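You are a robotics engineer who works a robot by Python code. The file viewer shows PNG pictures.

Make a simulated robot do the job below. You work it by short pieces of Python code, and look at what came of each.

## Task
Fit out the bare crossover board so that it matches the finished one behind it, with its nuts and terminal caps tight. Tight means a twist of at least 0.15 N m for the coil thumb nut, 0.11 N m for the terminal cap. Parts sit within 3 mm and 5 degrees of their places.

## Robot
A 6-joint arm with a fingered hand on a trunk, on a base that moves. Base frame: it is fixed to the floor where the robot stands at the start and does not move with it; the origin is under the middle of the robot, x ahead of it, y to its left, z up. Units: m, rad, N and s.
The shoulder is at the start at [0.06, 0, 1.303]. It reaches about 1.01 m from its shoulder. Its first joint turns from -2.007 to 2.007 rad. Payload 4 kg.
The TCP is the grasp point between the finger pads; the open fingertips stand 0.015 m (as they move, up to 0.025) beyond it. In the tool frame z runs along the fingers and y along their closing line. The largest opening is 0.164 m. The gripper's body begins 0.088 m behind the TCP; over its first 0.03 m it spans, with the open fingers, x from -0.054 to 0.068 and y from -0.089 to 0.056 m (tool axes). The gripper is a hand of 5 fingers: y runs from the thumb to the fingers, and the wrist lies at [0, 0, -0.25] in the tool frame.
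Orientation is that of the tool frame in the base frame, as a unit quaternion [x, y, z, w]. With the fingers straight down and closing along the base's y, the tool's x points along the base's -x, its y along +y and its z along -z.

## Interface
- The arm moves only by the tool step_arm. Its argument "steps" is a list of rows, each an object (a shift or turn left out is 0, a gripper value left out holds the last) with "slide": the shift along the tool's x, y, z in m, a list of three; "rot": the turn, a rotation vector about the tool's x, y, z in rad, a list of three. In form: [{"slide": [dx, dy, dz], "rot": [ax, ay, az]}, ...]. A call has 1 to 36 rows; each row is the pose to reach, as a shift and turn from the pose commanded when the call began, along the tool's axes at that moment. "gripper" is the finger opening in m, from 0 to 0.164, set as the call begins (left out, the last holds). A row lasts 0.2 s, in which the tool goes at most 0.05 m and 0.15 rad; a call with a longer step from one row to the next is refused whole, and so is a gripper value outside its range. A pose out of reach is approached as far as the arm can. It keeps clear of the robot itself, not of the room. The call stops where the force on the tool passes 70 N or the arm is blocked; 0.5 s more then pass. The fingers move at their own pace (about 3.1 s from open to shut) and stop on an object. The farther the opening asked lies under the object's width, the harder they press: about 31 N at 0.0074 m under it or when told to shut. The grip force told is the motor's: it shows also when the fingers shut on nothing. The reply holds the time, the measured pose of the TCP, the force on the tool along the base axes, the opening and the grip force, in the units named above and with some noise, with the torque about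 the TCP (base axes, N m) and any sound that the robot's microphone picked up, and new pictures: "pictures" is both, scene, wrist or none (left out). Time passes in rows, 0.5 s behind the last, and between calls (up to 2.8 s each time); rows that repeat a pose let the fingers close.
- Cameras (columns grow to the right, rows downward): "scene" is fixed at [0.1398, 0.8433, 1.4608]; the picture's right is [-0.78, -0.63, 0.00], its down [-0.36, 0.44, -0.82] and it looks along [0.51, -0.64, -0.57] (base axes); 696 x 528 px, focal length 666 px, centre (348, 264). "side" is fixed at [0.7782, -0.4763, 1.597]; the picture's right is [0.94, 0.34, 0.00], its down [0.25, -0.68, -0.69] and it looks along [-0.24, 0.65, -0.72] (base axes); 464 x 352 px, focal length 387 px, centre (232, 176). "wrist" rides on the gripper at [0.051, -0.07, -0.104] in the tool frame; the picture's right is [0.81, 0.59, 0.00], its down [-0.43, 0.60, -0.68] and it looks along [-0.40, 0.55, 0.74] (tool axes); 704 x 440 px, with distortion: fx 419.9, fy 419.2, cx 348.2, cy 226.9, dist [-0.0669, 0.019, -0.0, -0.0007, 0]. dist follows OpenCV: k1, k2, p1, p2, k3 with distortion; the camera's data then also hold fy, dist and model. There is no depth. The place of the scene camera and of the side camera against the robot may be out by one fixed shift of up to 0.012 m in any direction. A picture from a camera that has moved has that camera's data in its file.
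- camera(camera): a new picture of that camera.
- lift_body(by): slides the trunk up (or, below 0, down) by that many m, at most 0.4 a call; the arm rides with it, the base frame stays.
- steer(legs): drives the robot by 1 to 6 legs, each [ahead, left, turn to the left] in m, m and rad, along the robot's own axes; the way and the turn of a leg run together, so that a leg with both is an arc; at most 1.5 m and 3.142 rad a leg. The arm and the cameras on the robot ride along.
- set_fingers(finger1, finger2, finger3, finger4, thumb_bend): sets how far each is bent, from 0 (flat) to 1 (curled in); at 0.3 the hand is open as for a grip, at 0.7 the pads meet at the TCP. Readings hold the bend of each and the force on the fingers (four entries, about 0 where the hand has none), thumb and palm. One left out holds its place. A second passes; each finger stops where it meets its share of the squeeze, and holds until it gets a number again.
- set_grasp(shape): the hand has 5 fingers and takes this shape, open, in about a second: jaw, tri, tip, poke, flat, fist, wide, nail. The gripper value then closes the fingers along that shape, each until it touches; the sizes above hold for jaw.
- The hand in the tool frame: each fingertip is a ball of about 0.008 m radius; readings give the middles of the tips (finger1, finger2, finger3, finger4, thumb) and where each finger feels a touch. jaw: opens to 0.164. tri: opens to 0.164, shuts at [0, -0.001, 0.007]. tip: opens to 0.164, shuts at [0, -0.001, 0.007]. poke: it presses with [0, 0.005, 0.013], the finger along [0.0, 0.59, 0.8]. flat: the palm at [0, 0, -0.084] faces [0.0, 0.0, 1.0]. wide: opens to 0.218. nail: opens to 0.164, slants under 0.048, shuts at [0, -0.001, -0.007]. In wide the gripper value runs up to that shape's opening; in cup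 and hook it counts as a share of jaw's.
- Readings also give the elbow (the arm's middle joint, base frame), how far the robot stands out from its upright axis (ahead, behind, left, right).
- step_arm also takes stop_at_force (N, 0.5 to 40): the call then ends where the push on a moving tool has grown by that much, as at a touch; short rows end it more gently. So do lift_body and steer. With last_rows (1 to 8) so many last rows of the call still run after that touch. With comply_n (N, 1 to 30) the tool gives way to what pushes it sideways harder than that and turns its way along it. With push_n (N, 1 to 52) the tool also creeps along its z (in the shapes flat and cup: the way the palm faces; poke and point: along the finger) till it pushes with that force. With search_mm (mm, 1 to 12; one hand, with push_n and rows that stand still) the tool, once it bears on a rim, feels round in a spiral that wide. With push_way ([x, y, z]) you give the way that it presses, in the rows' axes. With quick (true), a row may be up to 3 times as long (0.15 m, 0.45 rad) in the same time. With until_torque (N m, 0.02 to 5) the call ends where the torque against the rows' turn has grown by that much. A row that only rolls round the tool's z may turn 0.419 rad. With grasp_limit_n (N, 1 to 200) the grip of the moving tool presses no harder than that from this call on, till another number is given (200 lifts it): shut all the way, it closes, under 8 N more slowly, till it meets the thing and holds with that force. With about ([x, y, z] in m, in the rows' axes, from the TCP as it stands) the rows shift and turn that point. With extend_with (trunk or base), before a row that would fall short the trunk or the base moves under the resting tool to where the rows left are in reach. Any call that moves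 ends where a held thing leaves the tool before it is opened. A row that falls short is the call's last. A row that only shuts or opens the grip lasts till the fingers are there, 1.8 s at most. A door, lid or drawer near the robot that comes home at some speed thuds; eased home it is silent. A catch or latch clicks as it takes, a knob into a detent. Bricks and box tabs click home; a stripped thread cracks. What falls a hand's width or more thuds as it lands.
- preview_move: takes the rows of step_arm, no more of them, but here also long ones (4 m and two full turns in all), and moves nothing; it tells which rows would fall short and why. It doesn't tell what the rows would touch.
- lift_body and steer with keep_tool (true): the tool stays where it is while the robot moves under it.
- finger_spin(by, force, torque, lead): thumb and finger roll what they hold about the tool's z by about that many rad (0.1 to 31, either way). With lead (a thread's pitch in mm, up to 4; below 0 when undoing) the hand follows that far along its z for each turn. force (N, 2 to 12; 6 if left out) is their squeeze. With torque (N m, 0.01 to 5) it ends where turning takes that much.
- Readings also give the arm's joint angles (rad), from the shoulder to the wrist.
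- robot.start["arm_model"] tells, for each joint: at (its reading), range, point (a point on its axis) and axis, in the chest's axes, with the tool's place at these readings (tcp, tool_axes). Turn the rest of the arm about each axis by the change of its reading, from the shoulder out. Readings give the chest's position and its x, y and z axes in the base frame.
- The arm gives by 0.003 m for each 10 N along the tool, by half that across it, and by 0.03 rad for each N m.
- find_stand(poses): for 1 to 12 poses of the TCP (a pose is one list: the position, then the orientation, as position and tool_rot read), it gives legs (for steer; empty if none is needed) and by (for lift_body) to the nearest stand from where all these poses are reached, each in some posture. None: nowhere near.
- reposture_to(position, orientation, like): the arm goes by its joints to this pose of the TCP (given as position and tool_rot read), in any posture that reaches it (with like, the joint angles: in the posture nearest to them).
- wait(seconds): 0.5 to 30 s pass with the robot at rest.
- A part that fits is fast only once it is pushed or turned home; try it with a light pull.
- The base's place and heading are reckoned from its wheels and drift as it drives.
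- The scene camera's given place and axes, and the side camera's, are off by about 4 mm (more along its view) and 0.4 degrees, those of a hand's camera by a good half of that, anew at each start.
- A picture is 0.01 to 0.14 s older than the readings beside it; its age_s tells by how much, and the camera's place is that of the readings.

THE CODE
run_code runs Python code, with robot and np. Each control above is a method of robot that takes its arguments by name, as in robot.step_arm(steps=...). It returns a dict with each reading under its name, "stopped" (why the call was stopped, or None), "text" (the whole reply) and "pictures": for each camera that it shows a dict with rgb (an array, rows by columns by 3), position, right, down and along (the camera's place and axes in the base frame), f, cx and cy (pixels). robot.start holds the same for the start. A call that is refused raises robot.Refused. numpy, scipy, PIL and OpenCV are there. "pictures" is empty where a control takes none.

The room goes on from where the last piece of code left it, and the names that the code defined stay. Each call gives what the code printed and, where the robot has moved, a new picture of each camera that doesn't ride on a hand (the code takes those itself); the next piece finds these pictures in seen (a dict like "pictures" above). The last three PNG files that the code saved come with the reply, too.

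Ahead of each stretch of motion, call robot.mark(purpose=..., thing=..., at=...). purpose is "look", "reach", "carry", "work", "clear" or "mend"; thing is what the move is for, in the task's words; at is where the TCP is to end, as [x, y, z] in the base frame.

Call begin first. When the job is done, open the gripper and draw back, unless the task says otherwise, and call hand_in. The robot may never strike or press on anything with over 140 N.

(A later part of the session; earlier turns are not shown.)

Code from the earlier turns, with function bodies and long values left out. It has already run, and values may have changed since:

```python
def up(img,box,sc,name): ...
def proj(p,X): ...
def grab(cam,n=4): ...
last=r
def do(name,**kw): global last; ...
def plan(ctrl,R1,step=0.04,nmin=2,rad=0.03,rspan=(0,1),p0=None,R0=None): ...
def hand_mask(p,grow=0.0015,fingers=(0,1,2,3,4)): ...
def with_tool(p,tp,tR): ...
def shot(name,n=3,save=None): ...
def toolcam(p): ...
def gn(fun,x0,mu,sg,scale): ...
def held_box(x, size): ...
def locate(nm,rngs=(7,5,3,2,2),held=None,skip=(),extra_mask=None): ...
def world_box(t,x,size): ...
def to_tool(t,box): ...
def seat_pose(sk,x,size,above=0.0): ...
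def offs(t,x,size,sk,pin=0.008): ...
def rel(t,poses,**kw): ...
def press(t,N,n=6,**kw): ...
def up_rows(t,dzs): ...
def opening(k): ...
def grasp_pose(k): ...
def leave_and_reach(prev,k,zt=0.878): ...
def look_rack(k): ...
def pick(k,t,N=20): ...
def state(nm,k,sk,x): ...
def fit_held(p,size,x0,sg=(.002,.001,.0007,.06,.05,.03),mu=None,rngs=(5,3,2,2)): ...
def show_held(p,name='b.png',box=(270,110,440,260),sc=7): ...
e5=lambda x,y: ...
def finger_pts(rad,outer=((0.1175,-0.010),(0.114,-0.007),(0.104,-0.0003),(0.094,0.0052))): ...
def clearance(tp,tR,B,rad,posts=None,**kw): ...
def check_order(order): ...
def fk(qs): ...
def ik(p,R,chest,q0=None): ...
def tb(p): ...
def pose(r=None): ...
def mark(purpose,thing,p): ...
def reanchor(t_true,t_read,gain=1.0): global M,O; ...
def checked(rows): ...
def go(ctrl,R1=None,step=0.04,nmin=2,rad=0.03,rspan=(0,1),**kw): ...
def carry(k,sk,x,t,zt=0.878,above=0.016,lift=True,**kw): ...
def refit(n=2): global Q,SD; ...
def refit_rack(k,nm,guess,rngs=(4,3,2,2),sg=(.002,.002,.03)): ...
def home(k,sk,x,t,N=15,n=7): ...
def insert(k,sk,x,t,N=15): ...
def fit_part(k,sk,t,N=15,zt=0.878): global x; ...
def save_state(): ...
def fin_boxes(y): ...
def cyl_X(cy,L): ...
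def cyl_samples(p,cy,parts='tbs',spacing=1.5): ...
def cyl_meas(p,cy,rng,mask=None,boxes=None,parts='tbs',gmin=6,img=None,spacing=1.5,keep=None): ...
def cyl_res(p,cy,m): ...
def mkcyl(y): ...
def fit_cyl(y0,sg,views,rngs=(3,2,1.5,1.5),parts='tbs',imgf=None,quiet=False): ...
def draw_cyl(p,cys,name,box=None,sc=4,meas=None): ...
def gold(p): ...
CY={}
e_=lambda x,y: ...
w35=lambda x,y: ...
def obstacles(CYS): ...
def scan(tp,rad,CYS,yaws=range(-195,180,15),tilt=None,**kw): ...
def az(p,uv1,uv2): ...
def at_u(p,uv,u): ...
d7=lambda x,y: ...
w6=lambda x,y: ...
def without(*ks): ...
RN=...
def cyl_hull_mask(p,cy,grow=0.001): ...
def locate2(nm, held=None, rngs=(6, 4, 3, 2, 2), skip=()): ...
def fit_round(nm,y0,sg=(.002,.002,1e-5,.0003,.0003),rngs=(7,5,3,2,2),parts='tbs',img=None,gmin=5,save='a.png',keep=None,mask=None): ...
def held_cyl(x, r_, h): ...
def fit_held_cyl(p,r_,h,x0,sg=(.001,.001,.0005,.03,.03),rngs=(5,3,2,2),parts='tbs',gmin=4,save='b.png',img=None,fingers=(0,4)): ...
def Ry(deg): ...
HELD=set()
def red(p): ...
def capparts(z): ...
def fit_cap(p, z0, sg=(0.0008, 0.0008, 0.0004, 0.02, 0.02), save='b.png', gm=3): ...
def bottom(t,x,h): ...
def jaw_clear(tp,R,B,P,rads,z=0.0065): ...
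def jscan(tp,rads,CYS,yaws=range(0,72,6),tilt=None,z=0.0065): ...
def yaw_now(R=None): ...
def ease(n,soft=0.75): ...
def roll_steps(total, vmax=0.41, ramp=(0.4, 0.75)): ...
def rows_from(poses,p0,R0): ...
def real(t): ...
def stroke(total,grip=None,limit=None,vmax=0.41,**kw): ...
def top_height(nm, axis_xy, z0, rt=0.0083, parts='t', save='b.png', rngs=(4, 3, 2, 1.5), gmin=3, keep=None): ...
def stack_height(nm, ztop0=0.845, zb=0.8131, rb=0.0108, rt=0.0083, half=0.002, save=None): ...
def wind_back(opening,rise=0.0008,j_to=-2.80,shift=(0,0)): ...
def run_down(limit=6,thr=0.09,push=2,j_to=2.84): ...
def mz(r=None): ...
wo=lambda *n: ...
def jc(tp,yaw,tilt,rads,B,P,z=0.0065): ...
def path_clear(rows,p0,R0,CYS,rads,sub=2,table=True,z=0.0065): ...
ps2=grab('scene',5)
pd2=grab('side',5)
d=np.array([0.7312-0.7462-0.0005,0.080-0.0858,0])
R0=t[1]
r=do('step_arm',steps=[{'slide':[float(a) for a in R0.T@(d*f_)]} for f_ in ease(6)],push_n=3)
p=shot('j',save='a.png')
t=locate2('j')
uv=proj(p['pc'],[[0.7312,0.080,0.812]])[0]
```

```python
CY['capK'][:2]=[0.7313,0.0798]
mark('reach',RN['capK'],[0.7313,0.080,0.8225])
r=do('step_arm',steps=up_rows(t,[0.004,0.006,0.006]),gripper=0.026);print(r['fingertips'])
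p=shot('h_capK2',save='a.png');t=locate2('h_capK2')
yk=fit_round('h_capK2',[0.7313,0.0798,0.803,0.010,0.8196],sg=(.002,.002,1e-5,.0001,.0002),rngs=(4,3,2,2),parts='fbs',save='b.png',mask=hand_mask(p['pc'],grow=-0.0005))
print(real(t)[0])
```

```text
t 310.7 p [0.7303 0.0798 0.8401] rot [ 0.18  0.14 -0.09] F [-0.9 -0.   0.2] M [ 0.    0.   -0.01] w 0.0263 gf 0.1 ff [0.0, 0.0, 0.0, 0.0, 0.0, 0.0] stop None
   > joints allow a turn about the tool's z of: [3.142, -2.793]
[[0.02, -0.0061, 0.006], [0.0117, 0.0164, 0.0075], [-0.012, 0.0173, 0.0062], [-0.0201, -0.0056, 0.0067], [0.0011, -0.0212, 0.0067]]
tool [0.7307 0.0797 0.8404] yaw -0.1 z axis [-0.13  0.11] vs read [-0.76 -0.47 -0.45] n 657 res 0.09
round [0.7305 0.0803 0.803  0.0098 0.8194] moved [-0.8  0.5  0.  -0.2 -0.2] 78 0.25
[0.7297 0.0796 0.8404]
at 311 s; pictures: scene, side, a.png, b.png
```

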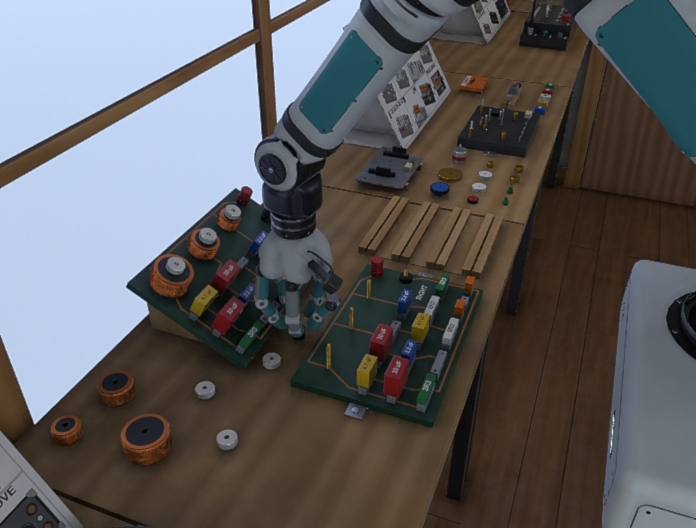

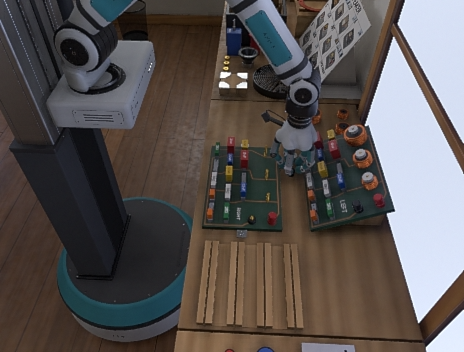

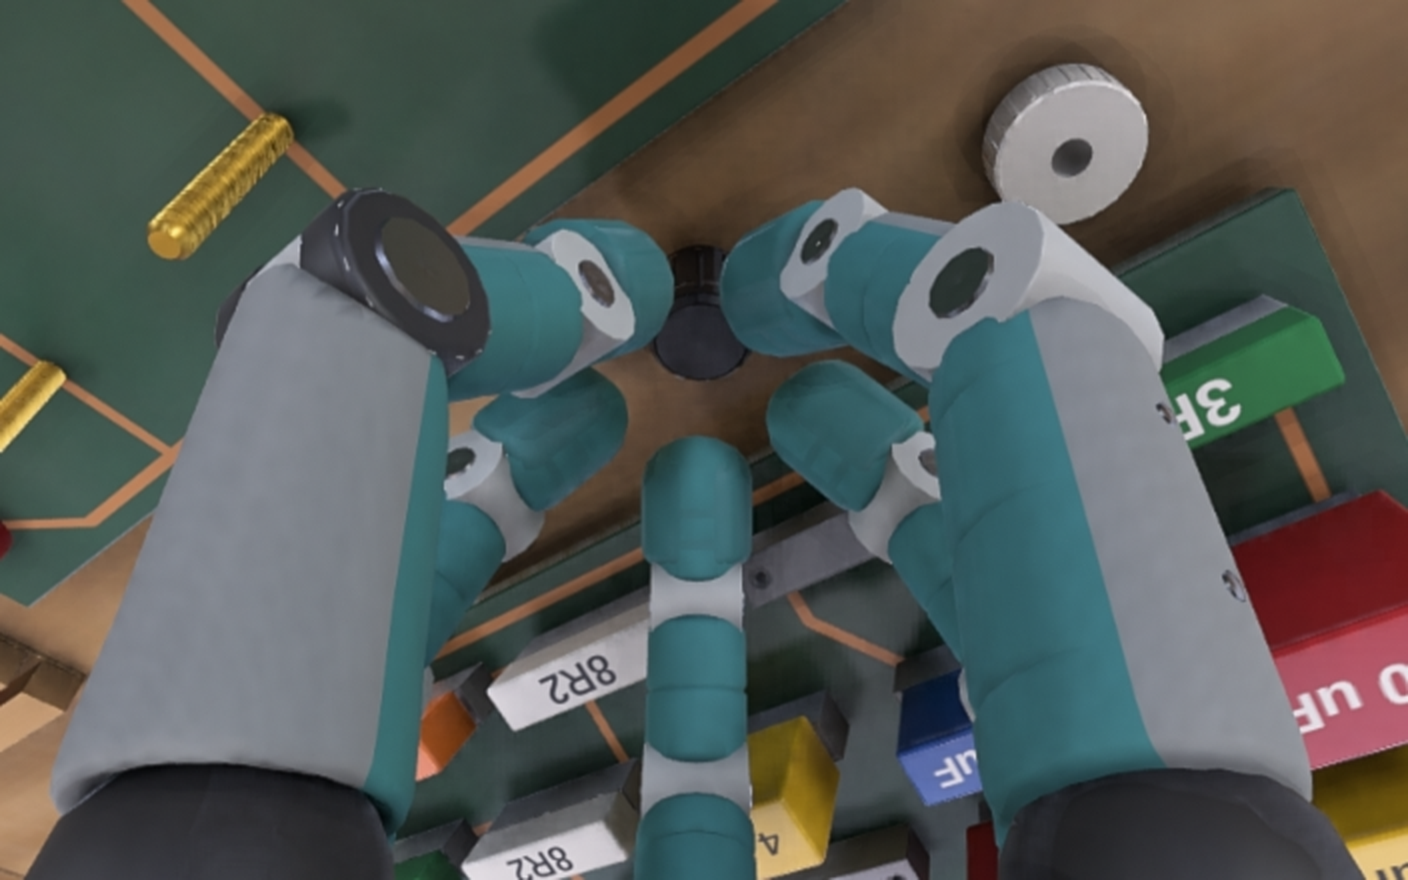

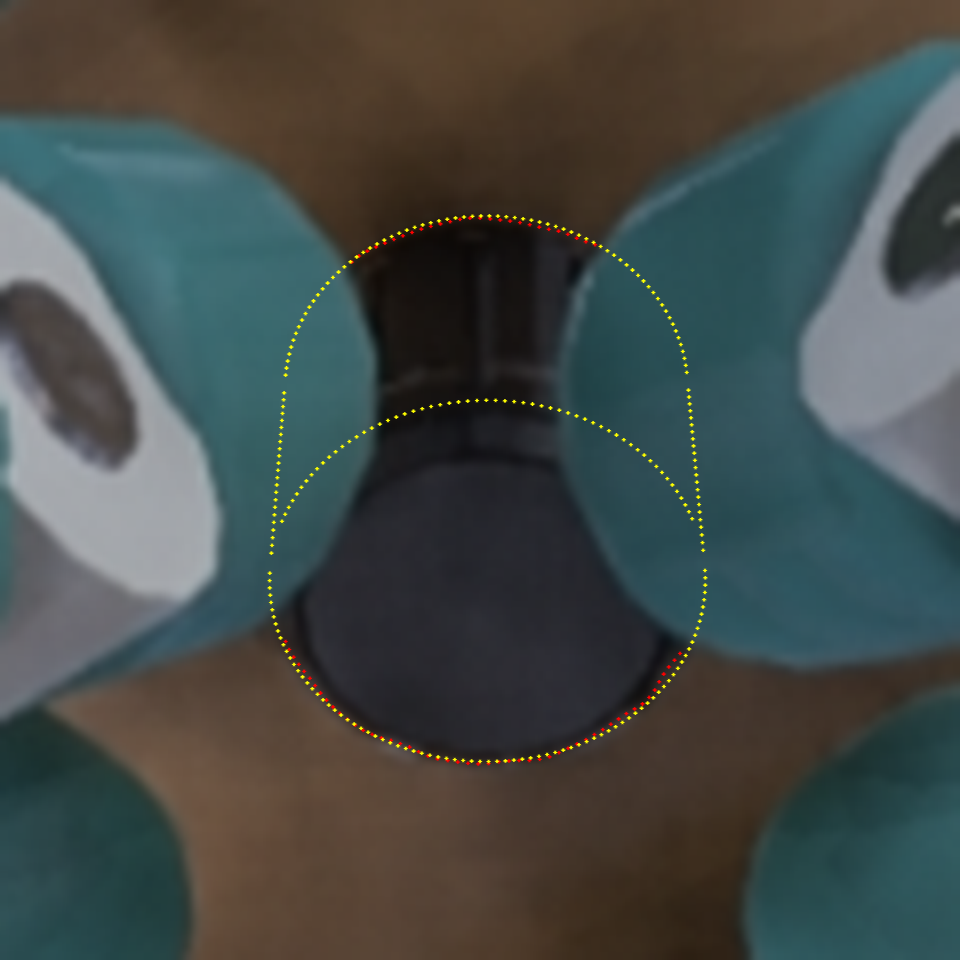

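```python
for z_ in (0.845,0.842,0.840): jscan([0.6224,-0.0999,z_],[0.018,0.021],wo('blk','blkb','capK'),yaws=range(24,50,6))
tr=real(t);pg=np.array([0.7307,0.0802,0.8222]);Rg=Ry(0)
r=rel(tr,[(np.r_[pg[:2],tr[0][2]+(pg[2]-tr[0][2])*f_],Rg) for f_ in ease(5)],stop_at_force=3)
if not r['stopped']:
    r=do('step_arm',steps=[{'slide':[0,0,0]}],gripper=0.0,grasp_limit_n=8);print(r['bend'],r['fingertips']);HELD.add('capK')
p=shot('g_capK',save='a.png');t=locate2('g_capK',held=held_cyl(np.array([0,-0.001,0.010,0,0]),0.01,0.0183))
```

```text
24:6 30:5(capR) 36:5(capR) 42:5(capR) 48:6
  24:4(capR) 30:4(capR) 36:3(capR) 42:4(capR) 48:5(capR)
  24:3(capR) 30:2(capR) 36:2(capR) 42:2(capR) 48:4(capR)
t 312.2 p [0.7313 0.08   0.8232] rot [ 0.16 -0.02 -0.  ] F [-0.2 -0.6 -0.7] M [-0.02 -0.   -0.02] w 0.0266 gf 0.1 ff [0.0, 0.0, 0.1, 0.0, 0.1, 0.0] stop None
   > joints allow a turn about the tool's z of: [3.142, -2.793]
t 313.3 p [0.7314 0.0802 0.823 ] rot [ 0.16 -0.02 -0.  ] F [-0.   0.2 -0.1] M [0.   0.01 0.01] w 0.0158 gf 5.5 ff [5.0, 6.3, 5.3, 5.7, 5.5, 0.1] stop None
   > mean force: [0.05, 0.01, 0.37]
   > touch: [[0.01, -0.0035, 0.0059], [0.0062, 0.0081, 0.0072], [-0.0059, 0.0078, 0.0072], [-0.0094, -0.0043, 0.006], [0.0014, -0.0087, 0.0065]]
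   > joints allow a turn about the tool's z of: [3.142, -2.793]
[0.67, 0.66, 0.66, 0.67, 0.66] [[0.0153, -0.005, 0.0067], [0.0104, 0.0125, 0.0067], [-0.0093, 0.013, 0.0058], [-0.0146, -0.0055, 0.006], [-0.0001, -0.0148, 0.0061]]
tool [0.7316 0.08   0.8226] yaw 0.1 z axis [0.03 0.12] vs read [-0.77 -0.17 -0.45] n 556 res 0.08
at 313 s; pictures: scene, side, a.png
```

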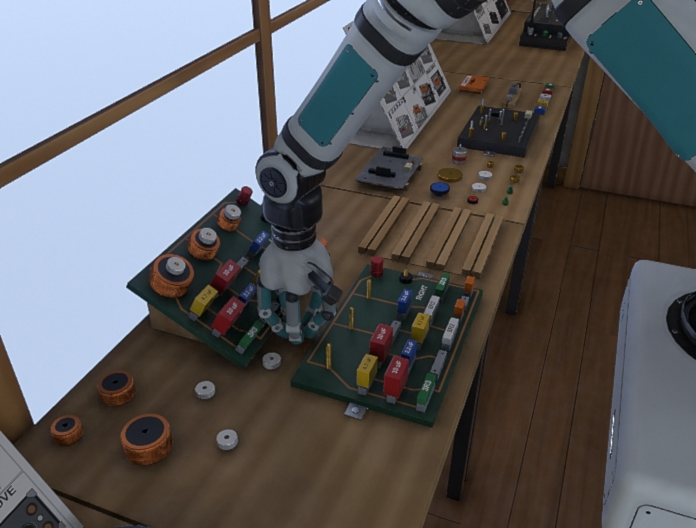

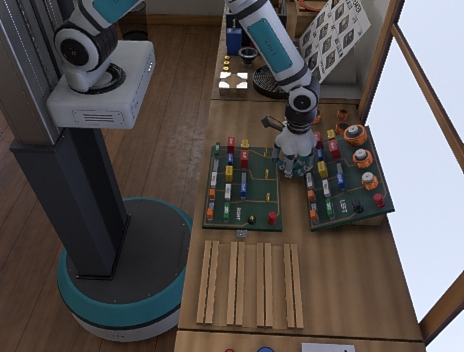

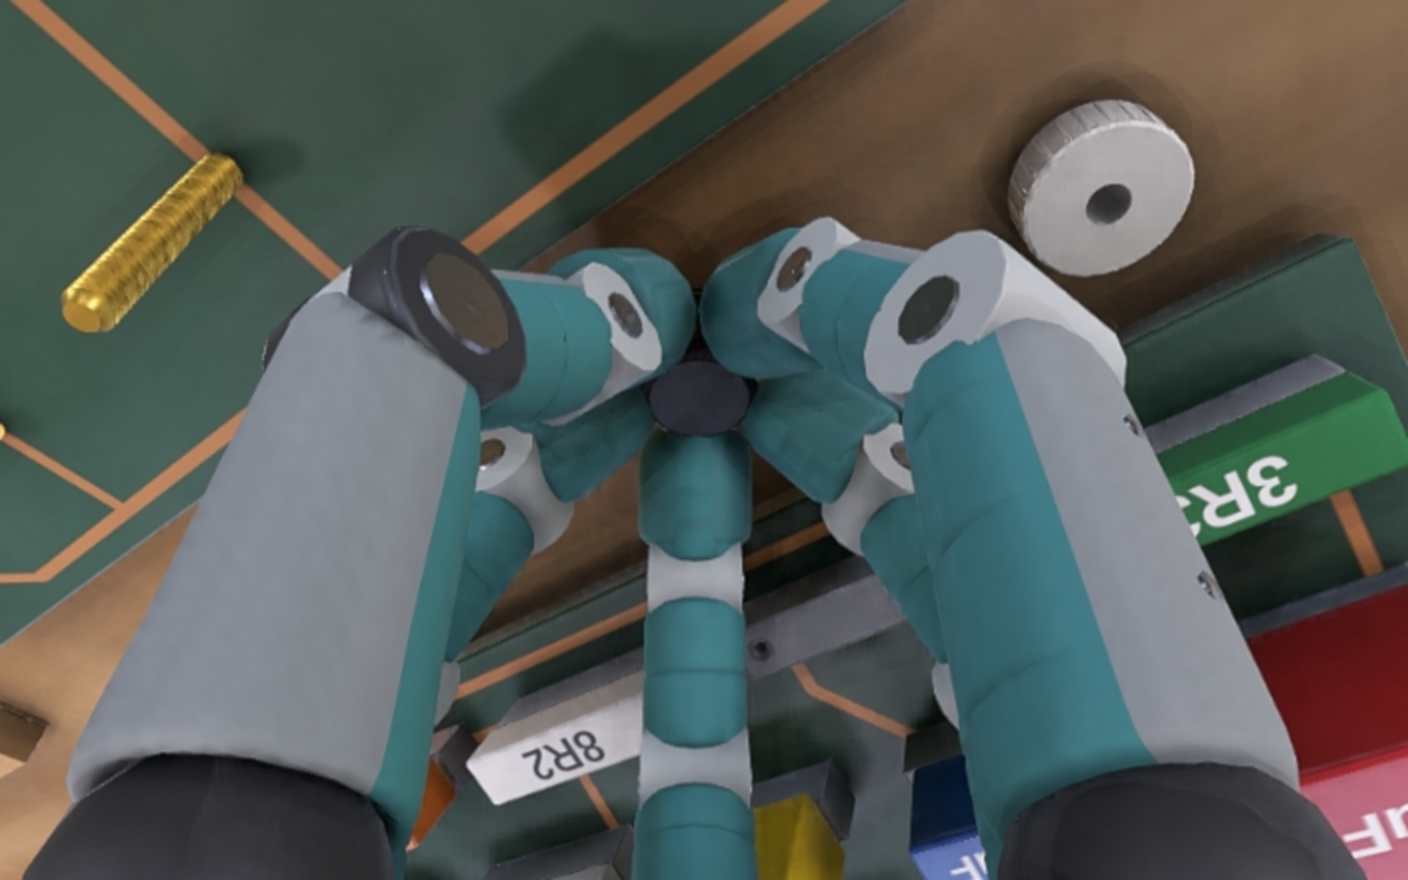

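```python
def touch_circle(r=None):
    T=np.array([a for a in (r or last)['touch'] if a is not None and len(a)==3],float);A=np.c_[2*T[:,:2],np.ones(len(T))];s=np.linalg.lstsq(A,(T[:,:2]**2).sum(1),rcond=None)[0]
    return s[:2],np.sqrt(s[2]+s[:2]@s[:2]),T[:,2].mean()
try: print(touch_circle())
except Exception as e: print(e,last.get('touch'))
tr=real(t);AX=np.array([0.6224,-0.0999]);ph=np.r_[AX,0.862];Rt=Ry(126)
mark('carry',RN['capK'],np.r_[AX,0.846])
rows=plan([[tr[0][0]-0.003,tr[0][1],0.884],[AX[0],AX[1],0.884],ph],Rt,step=0.035,rad=0.025,rspan=(0.14,0.97),p0=tr[0],R0=tr[1])
print(len(rows),path_clear(rows,*tr,wo('capK'),[0.018]),path_clear(rows[4:],*tr,wo('capK'),[0.018],sub=1))
low=min(((tr[0]+tr[1]@np.array(w['slide']))[2]-0.0196,i) for i,w in enumerate(rows) if np.linalg.norm((tr[0]+tr[1]@np.array(w['slide']))[:2]-CY['stud3'][:2])<0.03);print('cap bottom over stud3',low)
r=do('step_arm',steps=checked(rows));print(r['joint angles'])
p=shot('s_capK',save='a.png');t=locate2('s_capK',held=held_cyl(np.array([0,-0.001,0.010,0,0]),0.01,0.0183));print(real(t)[0])
try: print(touch_circle())
except Exception as e: pass
```

```text
(array([0.0002, 0.0003]), np.float64(0.009965082906009054), np.float64(0.006559999999999999))
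26 (5.7, 'f3', 'fC2', 0) (18.8, 'f4', 'capR', 21)
cap bottom over stud3 (np.float64(0.8644), 14)
t 318.9 p [ 0.6228 -0.0996  0.86  ] rot [ -0.11  -0.08 125.89] F [ 0.6 -0.6 -0.2] M [ 0.   -0.02  0.  ] w 0.0155 gf 8.0 ff [6.9, 7.9, 7.4, 7.1, 7.7, 0.0] stop None
   > touch: [[0.0108, -0.0032, 0.0057], [0.0067, 0.0084, 0.0072], [-0.0055, 0.008, 0.0074], [-0.0088, -0.0051, 0.006], [0.0014, -0.009, 0.0063]]
   > joints allow a turn about the tool's z of: [5.76, -0.175]
[0.578, 0.576, 0.0, 1.944, 0.003, 0.621, -2.78]
tool [ 0.6224 -0.0986  0.8613] yaw 125.9 z axis [-0.02  0.17] vs read [-1.52  0.5   0.3 ] n 685 res 0.23
[ 0.6231 -0.0993  0.8613]
(array([0.0006, 0.0002]), np.float64(0.010196846633964043), np.float64(0.00652))
at 319 s; pictures: scene, side, a.png
```

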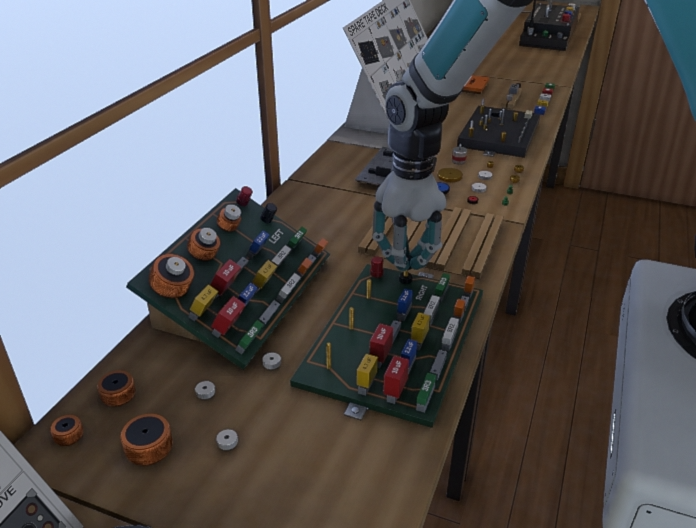

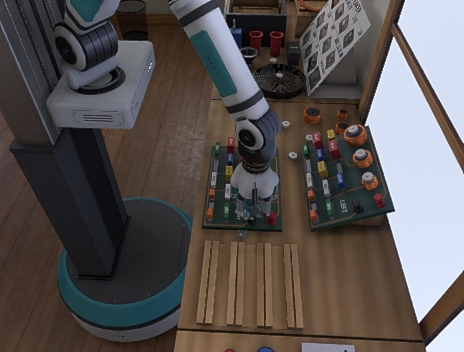

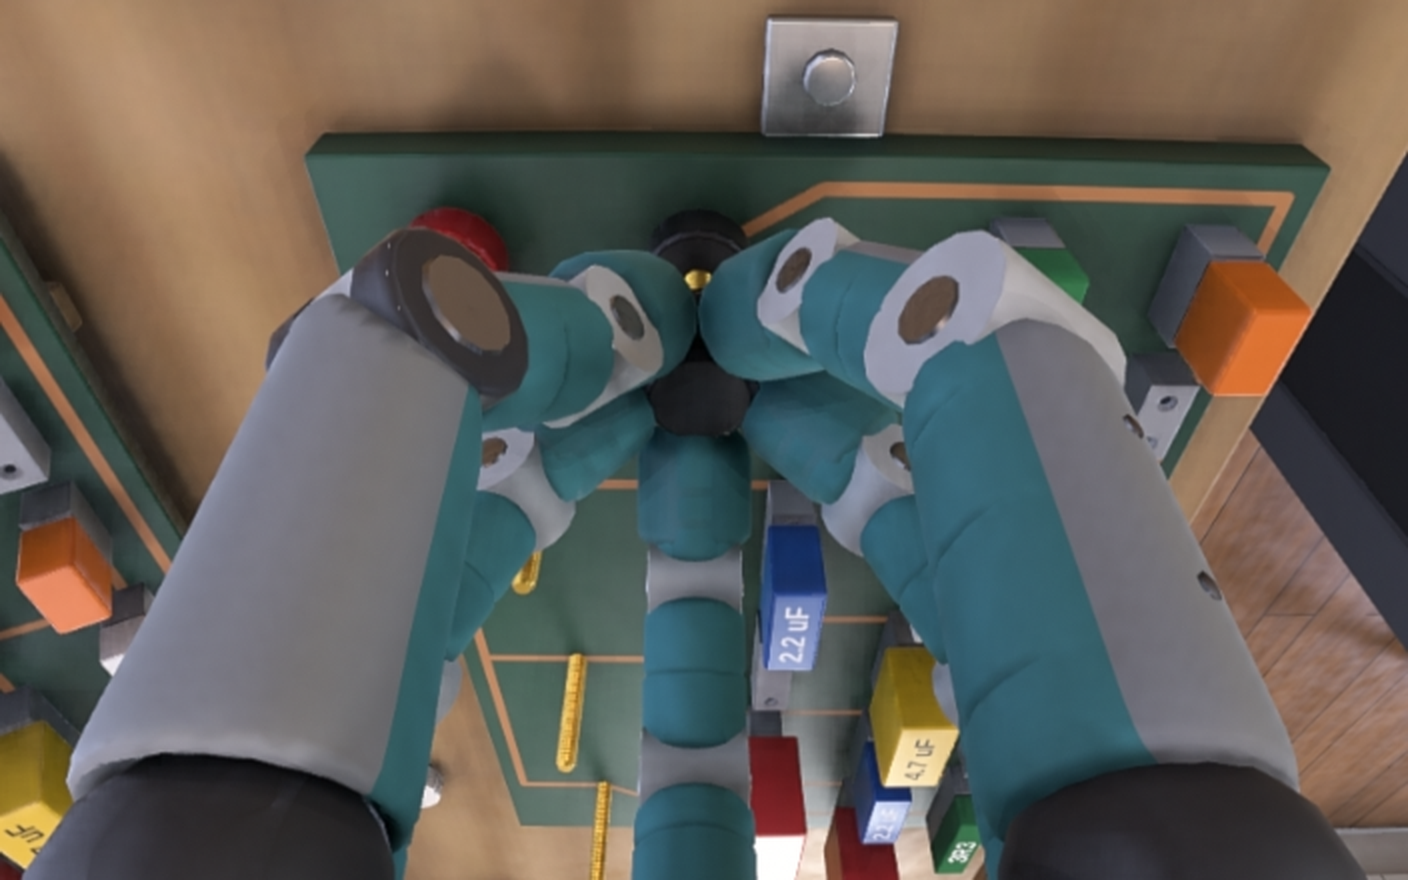

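```python
yb=fit_round('s_capK',[0.6224,-0.0999,0.8131,0.0108,0.8225],sg=(.002,.002,1e-5,.0001,.0002),rngs=(3,2,2),parts='bs',save='b.png',mask=hand_mask(p['pc'],grow=0.0005),gmin=4)
AX=(AX+yb[:2])/2 if np.linalg.norm(AX-yb[:2])<0.0015 else AX
tr=real(t);off=tr[1]@np.array([0.0004,0.0002,0]);pt=np.r_[AX-off[:2],0]
r=rel(tr,[(pt+[0,0,z_],Rt) for z_ in (0.8595,0.856,0.853,0.851,0.849,0.847,0.845,0.843,0.841)],stop_at_force=3)
p=shot('i',save='a.png');t=locate2('i',held=held_cyl(np.array([0,-0.001,0.010,0,0]),0.01,0.0183));print(real(t)[0],'cap bottom',t[0][2]-0.0196,touch_circle())
```

```text
round [ 0.6226 -0.0996  0.8131  0.0108  0.8225] moved [ 0.2  0.3 -0.  -0.  -0. ] 58 0.06
t 320.9 p [ 0.6244 -0.0994  0.8479] rot [ -0.03  -0.2  125.89] F [ 0.9  2.1 -0.3] M [ 0.02 -0.05  0.04] w 0.0155 gf 7.9 ff [6.5, 8.5, 7.5, 7.4, 7.2, 0.0] stop stopped in row 8: the force on the tool changed by as much as was asked; the commanded pose now lies on the row's line, as far along as the tool got
   > touch: [[0.0095, -0.0028, 0.0063], [0.0077, 0.008, 0.0066], [-0.0058, 0.0098, 0.0077], [-0.0089, -0.0024, 0.0058], [0.0008, -0.0087, 0.0068]]
   > joints allow a turn about the tool's z of: [5.76, -0.175]
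   > stopped in row 8: the force on the tool changed by as much as was asked; the commanded pose now lies on the row's line, as far along as the tool got
tool [ 0.6228 -0.0993  0.8477] yaw 125.9 z axis [-0.08  0.22] vs read [-2.58  0.78 -0.73] n 607 res 0.28
[ 0.6235 -0.1     0.8477] cap bottom 0.8280575166141827 (array([0.0002, 0.0015]), np.float64(0.010102902124718186), np.float64(0.00664))
at 321 s; pictures: scene, side, b.png, a.png
```

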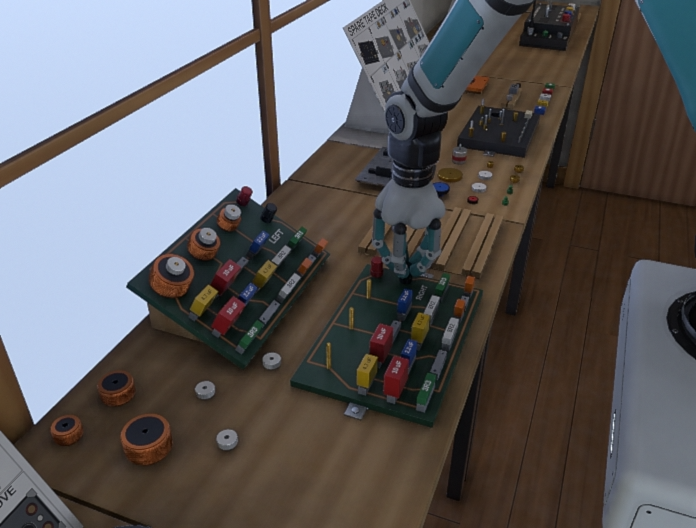

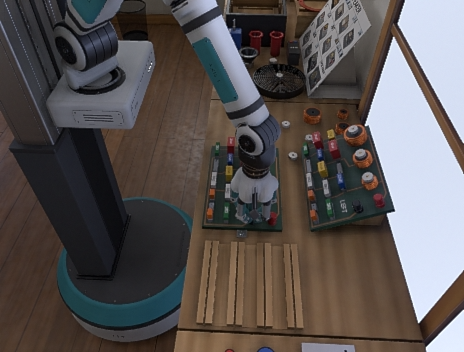

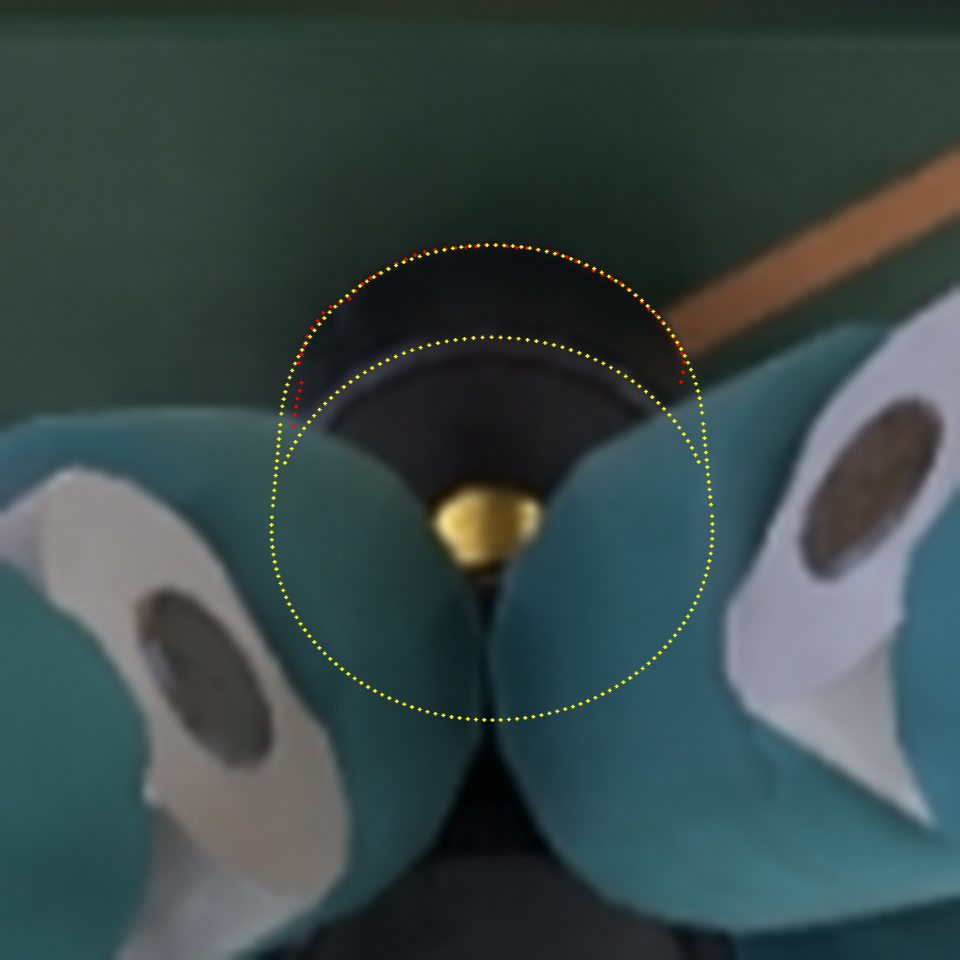

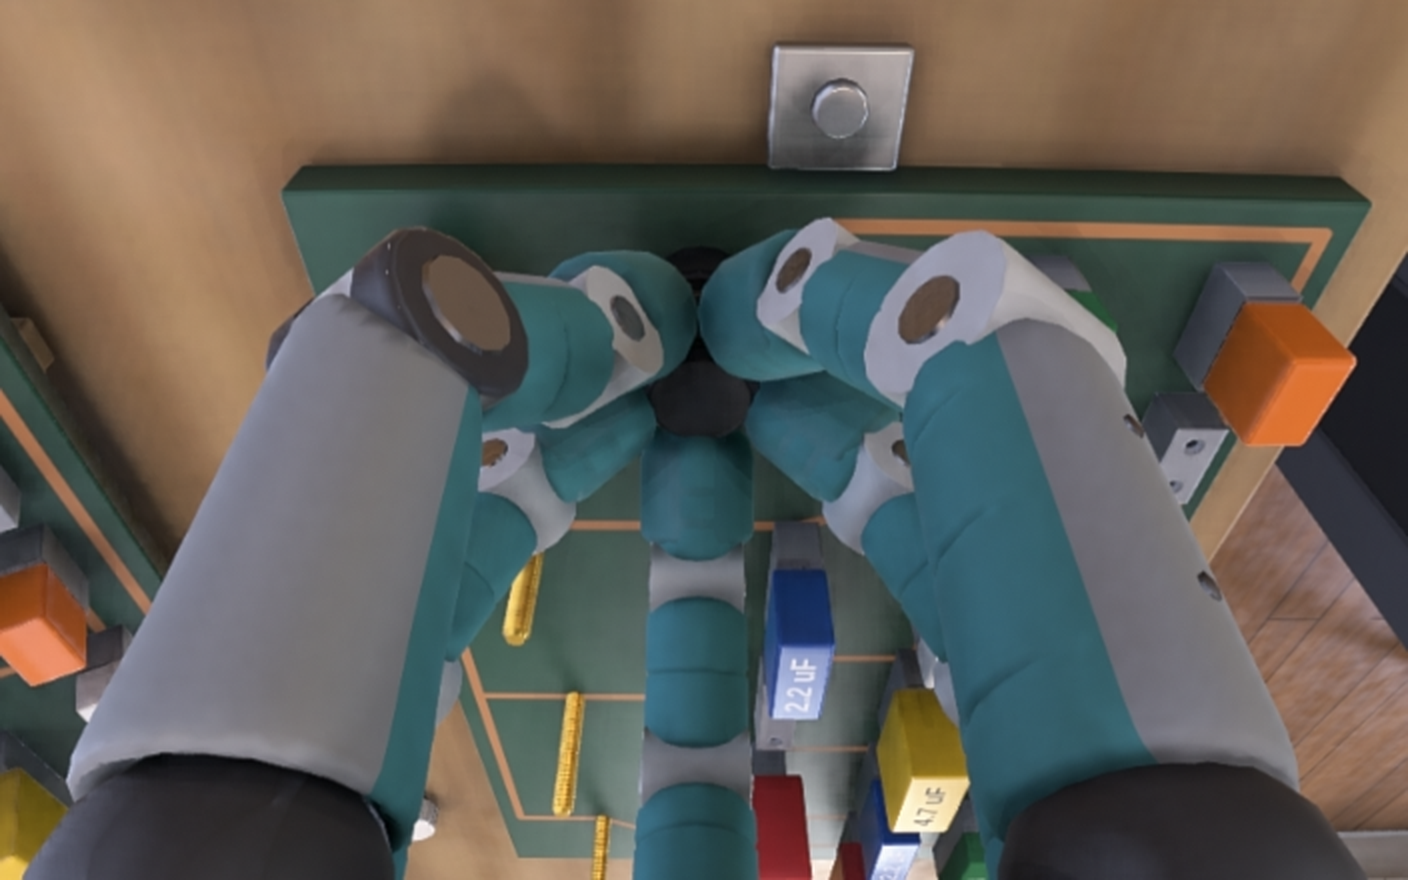

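```python
mark('work',RN['capK'],np.r_[AX,0.843])
j0=last['joint angles'][6];sl=[float(a) for a in t[1].T@np.array([-0.0004,0.0005,0])]
r=do('step_arm',steps=[{'slide':sl}]*2+[{'slide':sl,'rot':[0,0,float(a)]} for a in roll_steps(2.84-j0)],push_n=3,until_torque=0.09);print('turned',r['joint angles'][6]-j0,touch_circle())
p=shot('n0',save='a.png')
if not r['stopped']:
    wind_back(0.026,rise=0.0006);p=shot('m0',save='b.png');stack_height('m0',save='c.png')
```

```text
t 326.0 p [ 0.6235 -0.1001  0.8473] rot [ -0.13  -0.1  163.63] F [1.  1.9 2.9] M [ 0.05 -0.04  0.04] w 0.015 gf 7.5 ff [6.8, 8.4, 7.4, 8.1, 8.2, 0.0] stop None
   > touch: [[0.0096, -0.0031, 0.0064], [0.0076, 0.0075, 0.0069], [-0.0058, 0.0075, 0.0069], [-0.0093, -0.0044, 0.0069], [0.001, -0.0106, 0.0057]]
   > joints allow a turn about the tool's z of: [0.175, -5.76]
turned 5.625 (array([ 0.0002, -0.0003]), np.float64(0.010220902449984512), np.float64(0.006559999999999999))
t 330.8 p [ 0.6238 -0.0991  0.8458] rot [  0.2   -0.03 127.27] F [-0.5 -0.2 -0.6] M [-0.01  0.    0.04] w 0.0259 gf 0.1 ff [0.1, 0.0, 0.0, 0.1, 0.0, 0.1] stop None
   > joints allow a turn about the tool's z of: [5.76, -0.175]
m0 [  0.04  -1.34 844.17] 0.14
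at 331 s; pictures: scene, side, a.png, b.png, c.png
```

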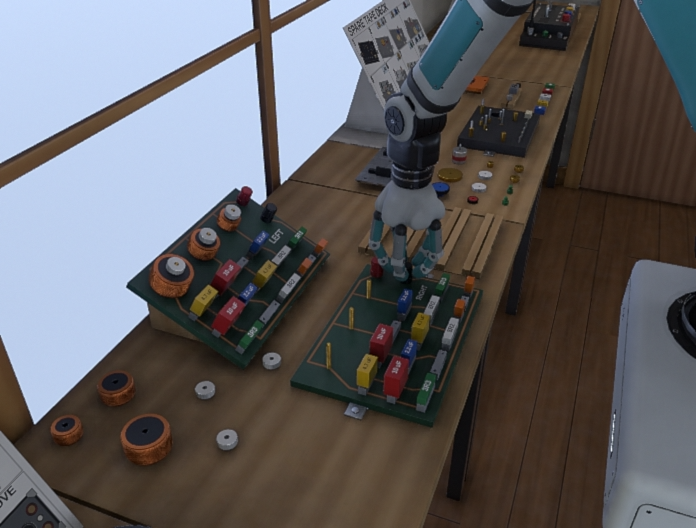

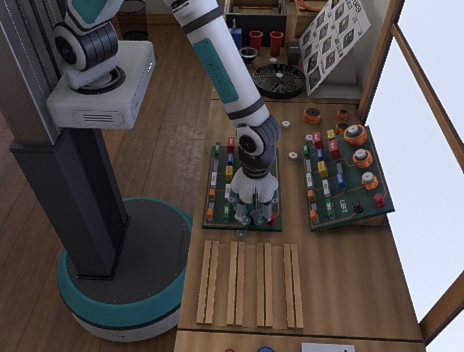

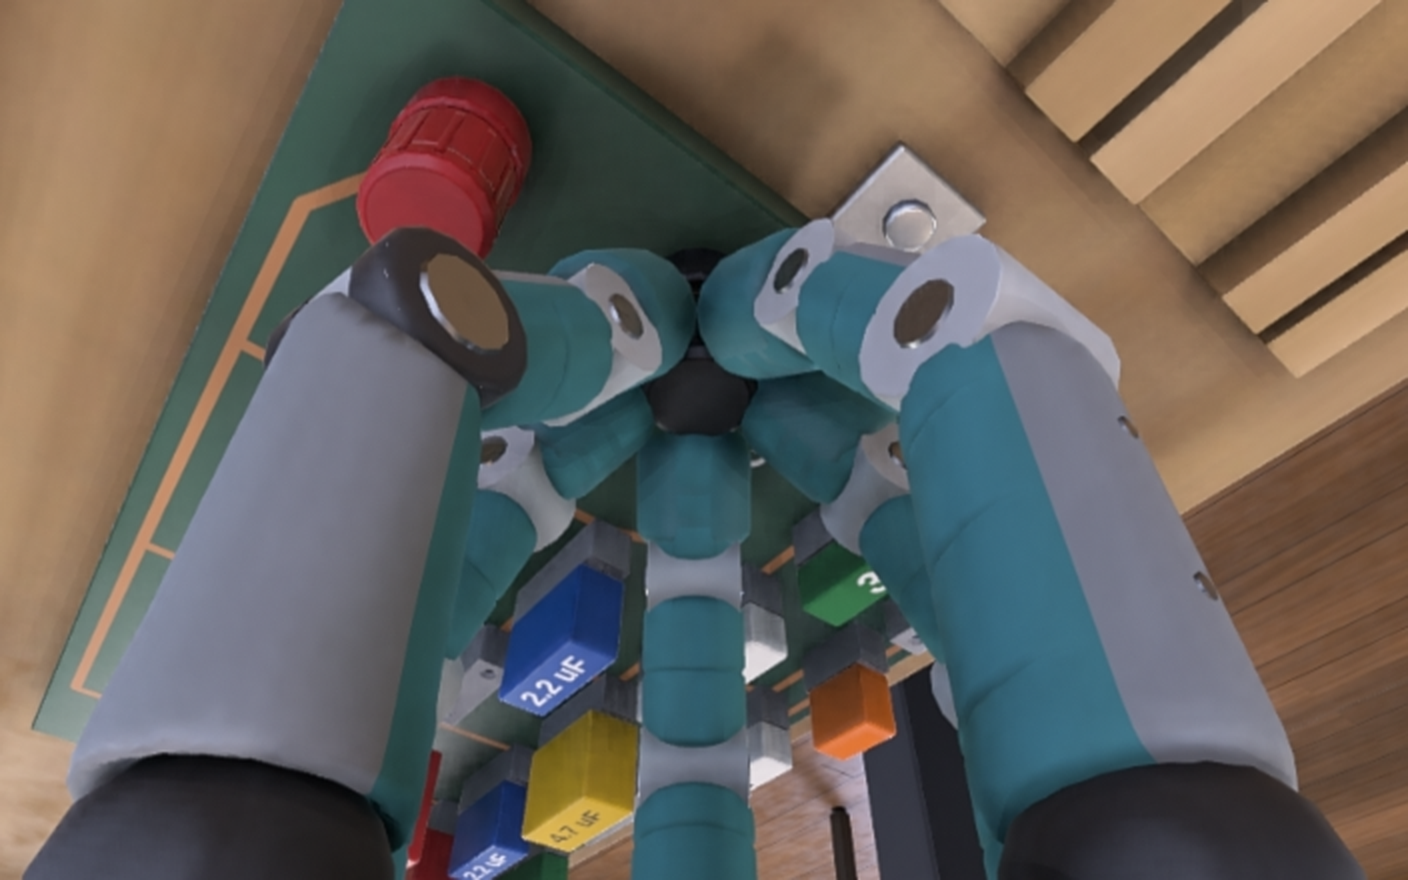

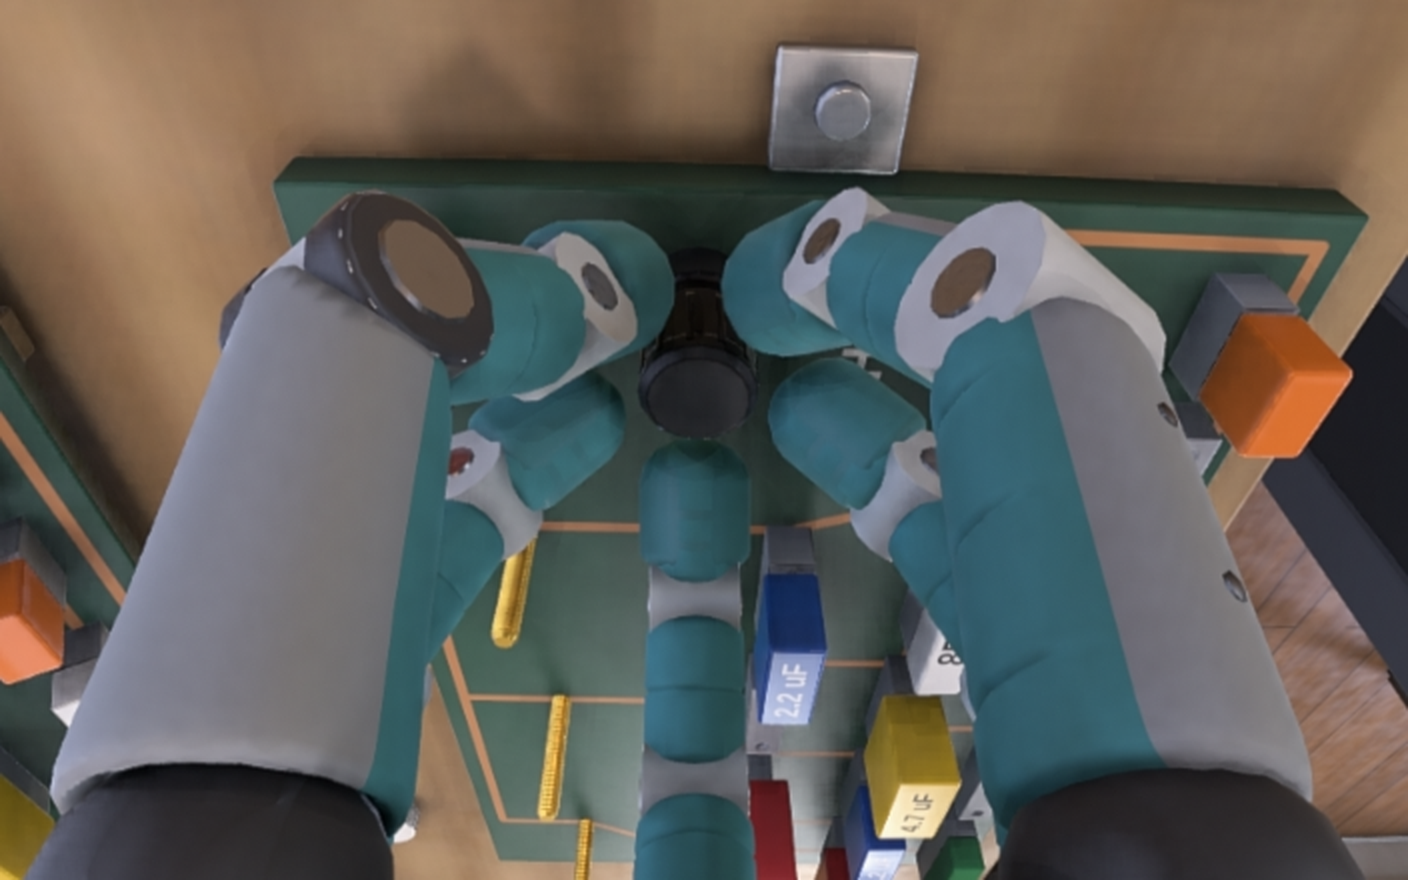

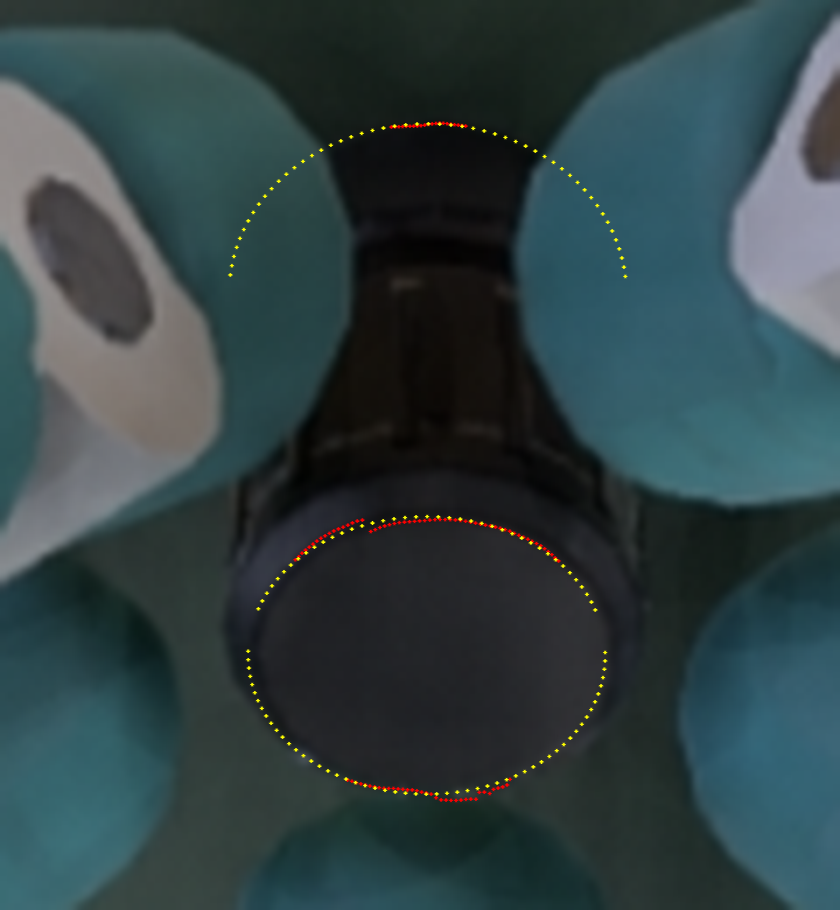

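```python
def snug(target,limit=8,vmax=0.03,nmax=14):
    m=mz();j0=last['joint angles'][6];room=2.95-j0
    n=int(min(nmax,room/vmax))
    r=do('step_arm',steps=[{'rot':[0,0,vmax*i]} for i in range(1,n+1)],until_torque=float(max(0.03,target-m)),grasp_limit_n=limit);print('snug turned',round(r['joint angles'][6]-j0,3),'Mz',round(mz(),3));return r
ztop=0.8442
for i in range(4):
    r=run_down()
    if r['stopped']: break
    ztop-=0.0009
    wind_back(0.026,rise=float(np.clip(ztop+0.0012-(pose()[0][2]-0.0012),0,0.003)))
p=shot('n',save='c.png');stack_height('n')
```

```text
t 336.4 p [ 0.6239 -0.1007  0.8449] rot [ -0.13  -0.1  163.8 ] F [ 2.  -0.5  1.1] M [ 0.01 -0.    0.06] w 0.015 gf 6.0 ff [5.8, 6.6, 4.7, 6.0, 6.4, 0.0] stop None
   > touch: [[0.0099, -0.0037, 0.0061], [0.0067, 0.0075, 0.0072], [-0.0053, 0.0084, 0.0063], [-0.0089, -0.0028, 0.007], [-0.0006, -0.01, 0.0077]]
   > joints allow a turn about the tool's z of: [0.175, -5.76]
turned 5.64
t 341.4 p [ 0.6237 -0.0993  0.8458] rot [  0.11   0.08 127.42] F [-0.9 -0.9  0.2] M [-0.02  0.03 -0.01] w 0.0255 gf 0.0 ff [0.0, 0.2, 0.1, 0.0, 0.0, 0.1] stop None
   > joints allow a turn about the tool's z of: [5.76, -0.175]
t 347.6 p [ 0.6233 -0.0997  0.8444] rot [ -0.13  -0.1  163.63] F [-2.9 -0.6  1.3] M [-0.    0.02  0.02] w 0.0164 gf 6.2 ff [5.2, 6.4, 6.5, 6.5, 6.0, 0.0] stop None
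   > touch: [[0.0102, -0.0034, 0.0068], [0.0062, 0.0084, 0.0066], [-0.0058, 0.0074, 0.0071], [-0.0095, -0.0046, 0.0065], [-0.0008, -0.0101, 0.0059]]
   > joints allow a turn about the tool's z of: [0.175, -5.76]
turned 5.65
t 352.7 p [ 0.6236 -0.1     0.8442] rot [  0.23   0.17 127.42] F [ 0.1 -0.3  0.3] M [-0.01  0.03 -0.01] w 0.0262 gf 0.1 ff [0.1, 0.0, 0.0, 0.0, 0.0, 0.1] stop None
   > joints allow a turn about the tool's z of: [5.76, -0.175]
t 356.9 p [ 0.6232 -0.0991  0.8421] rot [ 0.  0. -5.] F [1.7 1.5 0.5] M [ 0.06 -0.01  0.13] w 0.0167 gf 5.8 ff [5.8, 5.9, 5.9, 7.7, 4.6, 0.0] stop stopped in row 9: the torque grew by the amount asked; the commanded pose is now the measured one
   > touch: [[0.0093, -0.0038, 0.0062], [0.0063, 0.007, 0.0075], [-0.0058, 0.008, 0.0056], [-0.0101, -0.0043, 0.0064], [0.0003, -0.0107, 0.0058]]
   > joints allow a turn about the tool's z of: [3.491, -2.443]
   > stopped in row 9: the torque grew by the amount asked; the commanded pose is now the measured one
turned 2.31
n [ -0.36  -1.2  842.36] 0.09
at 357 s; pictures: scene, side, c.png
```

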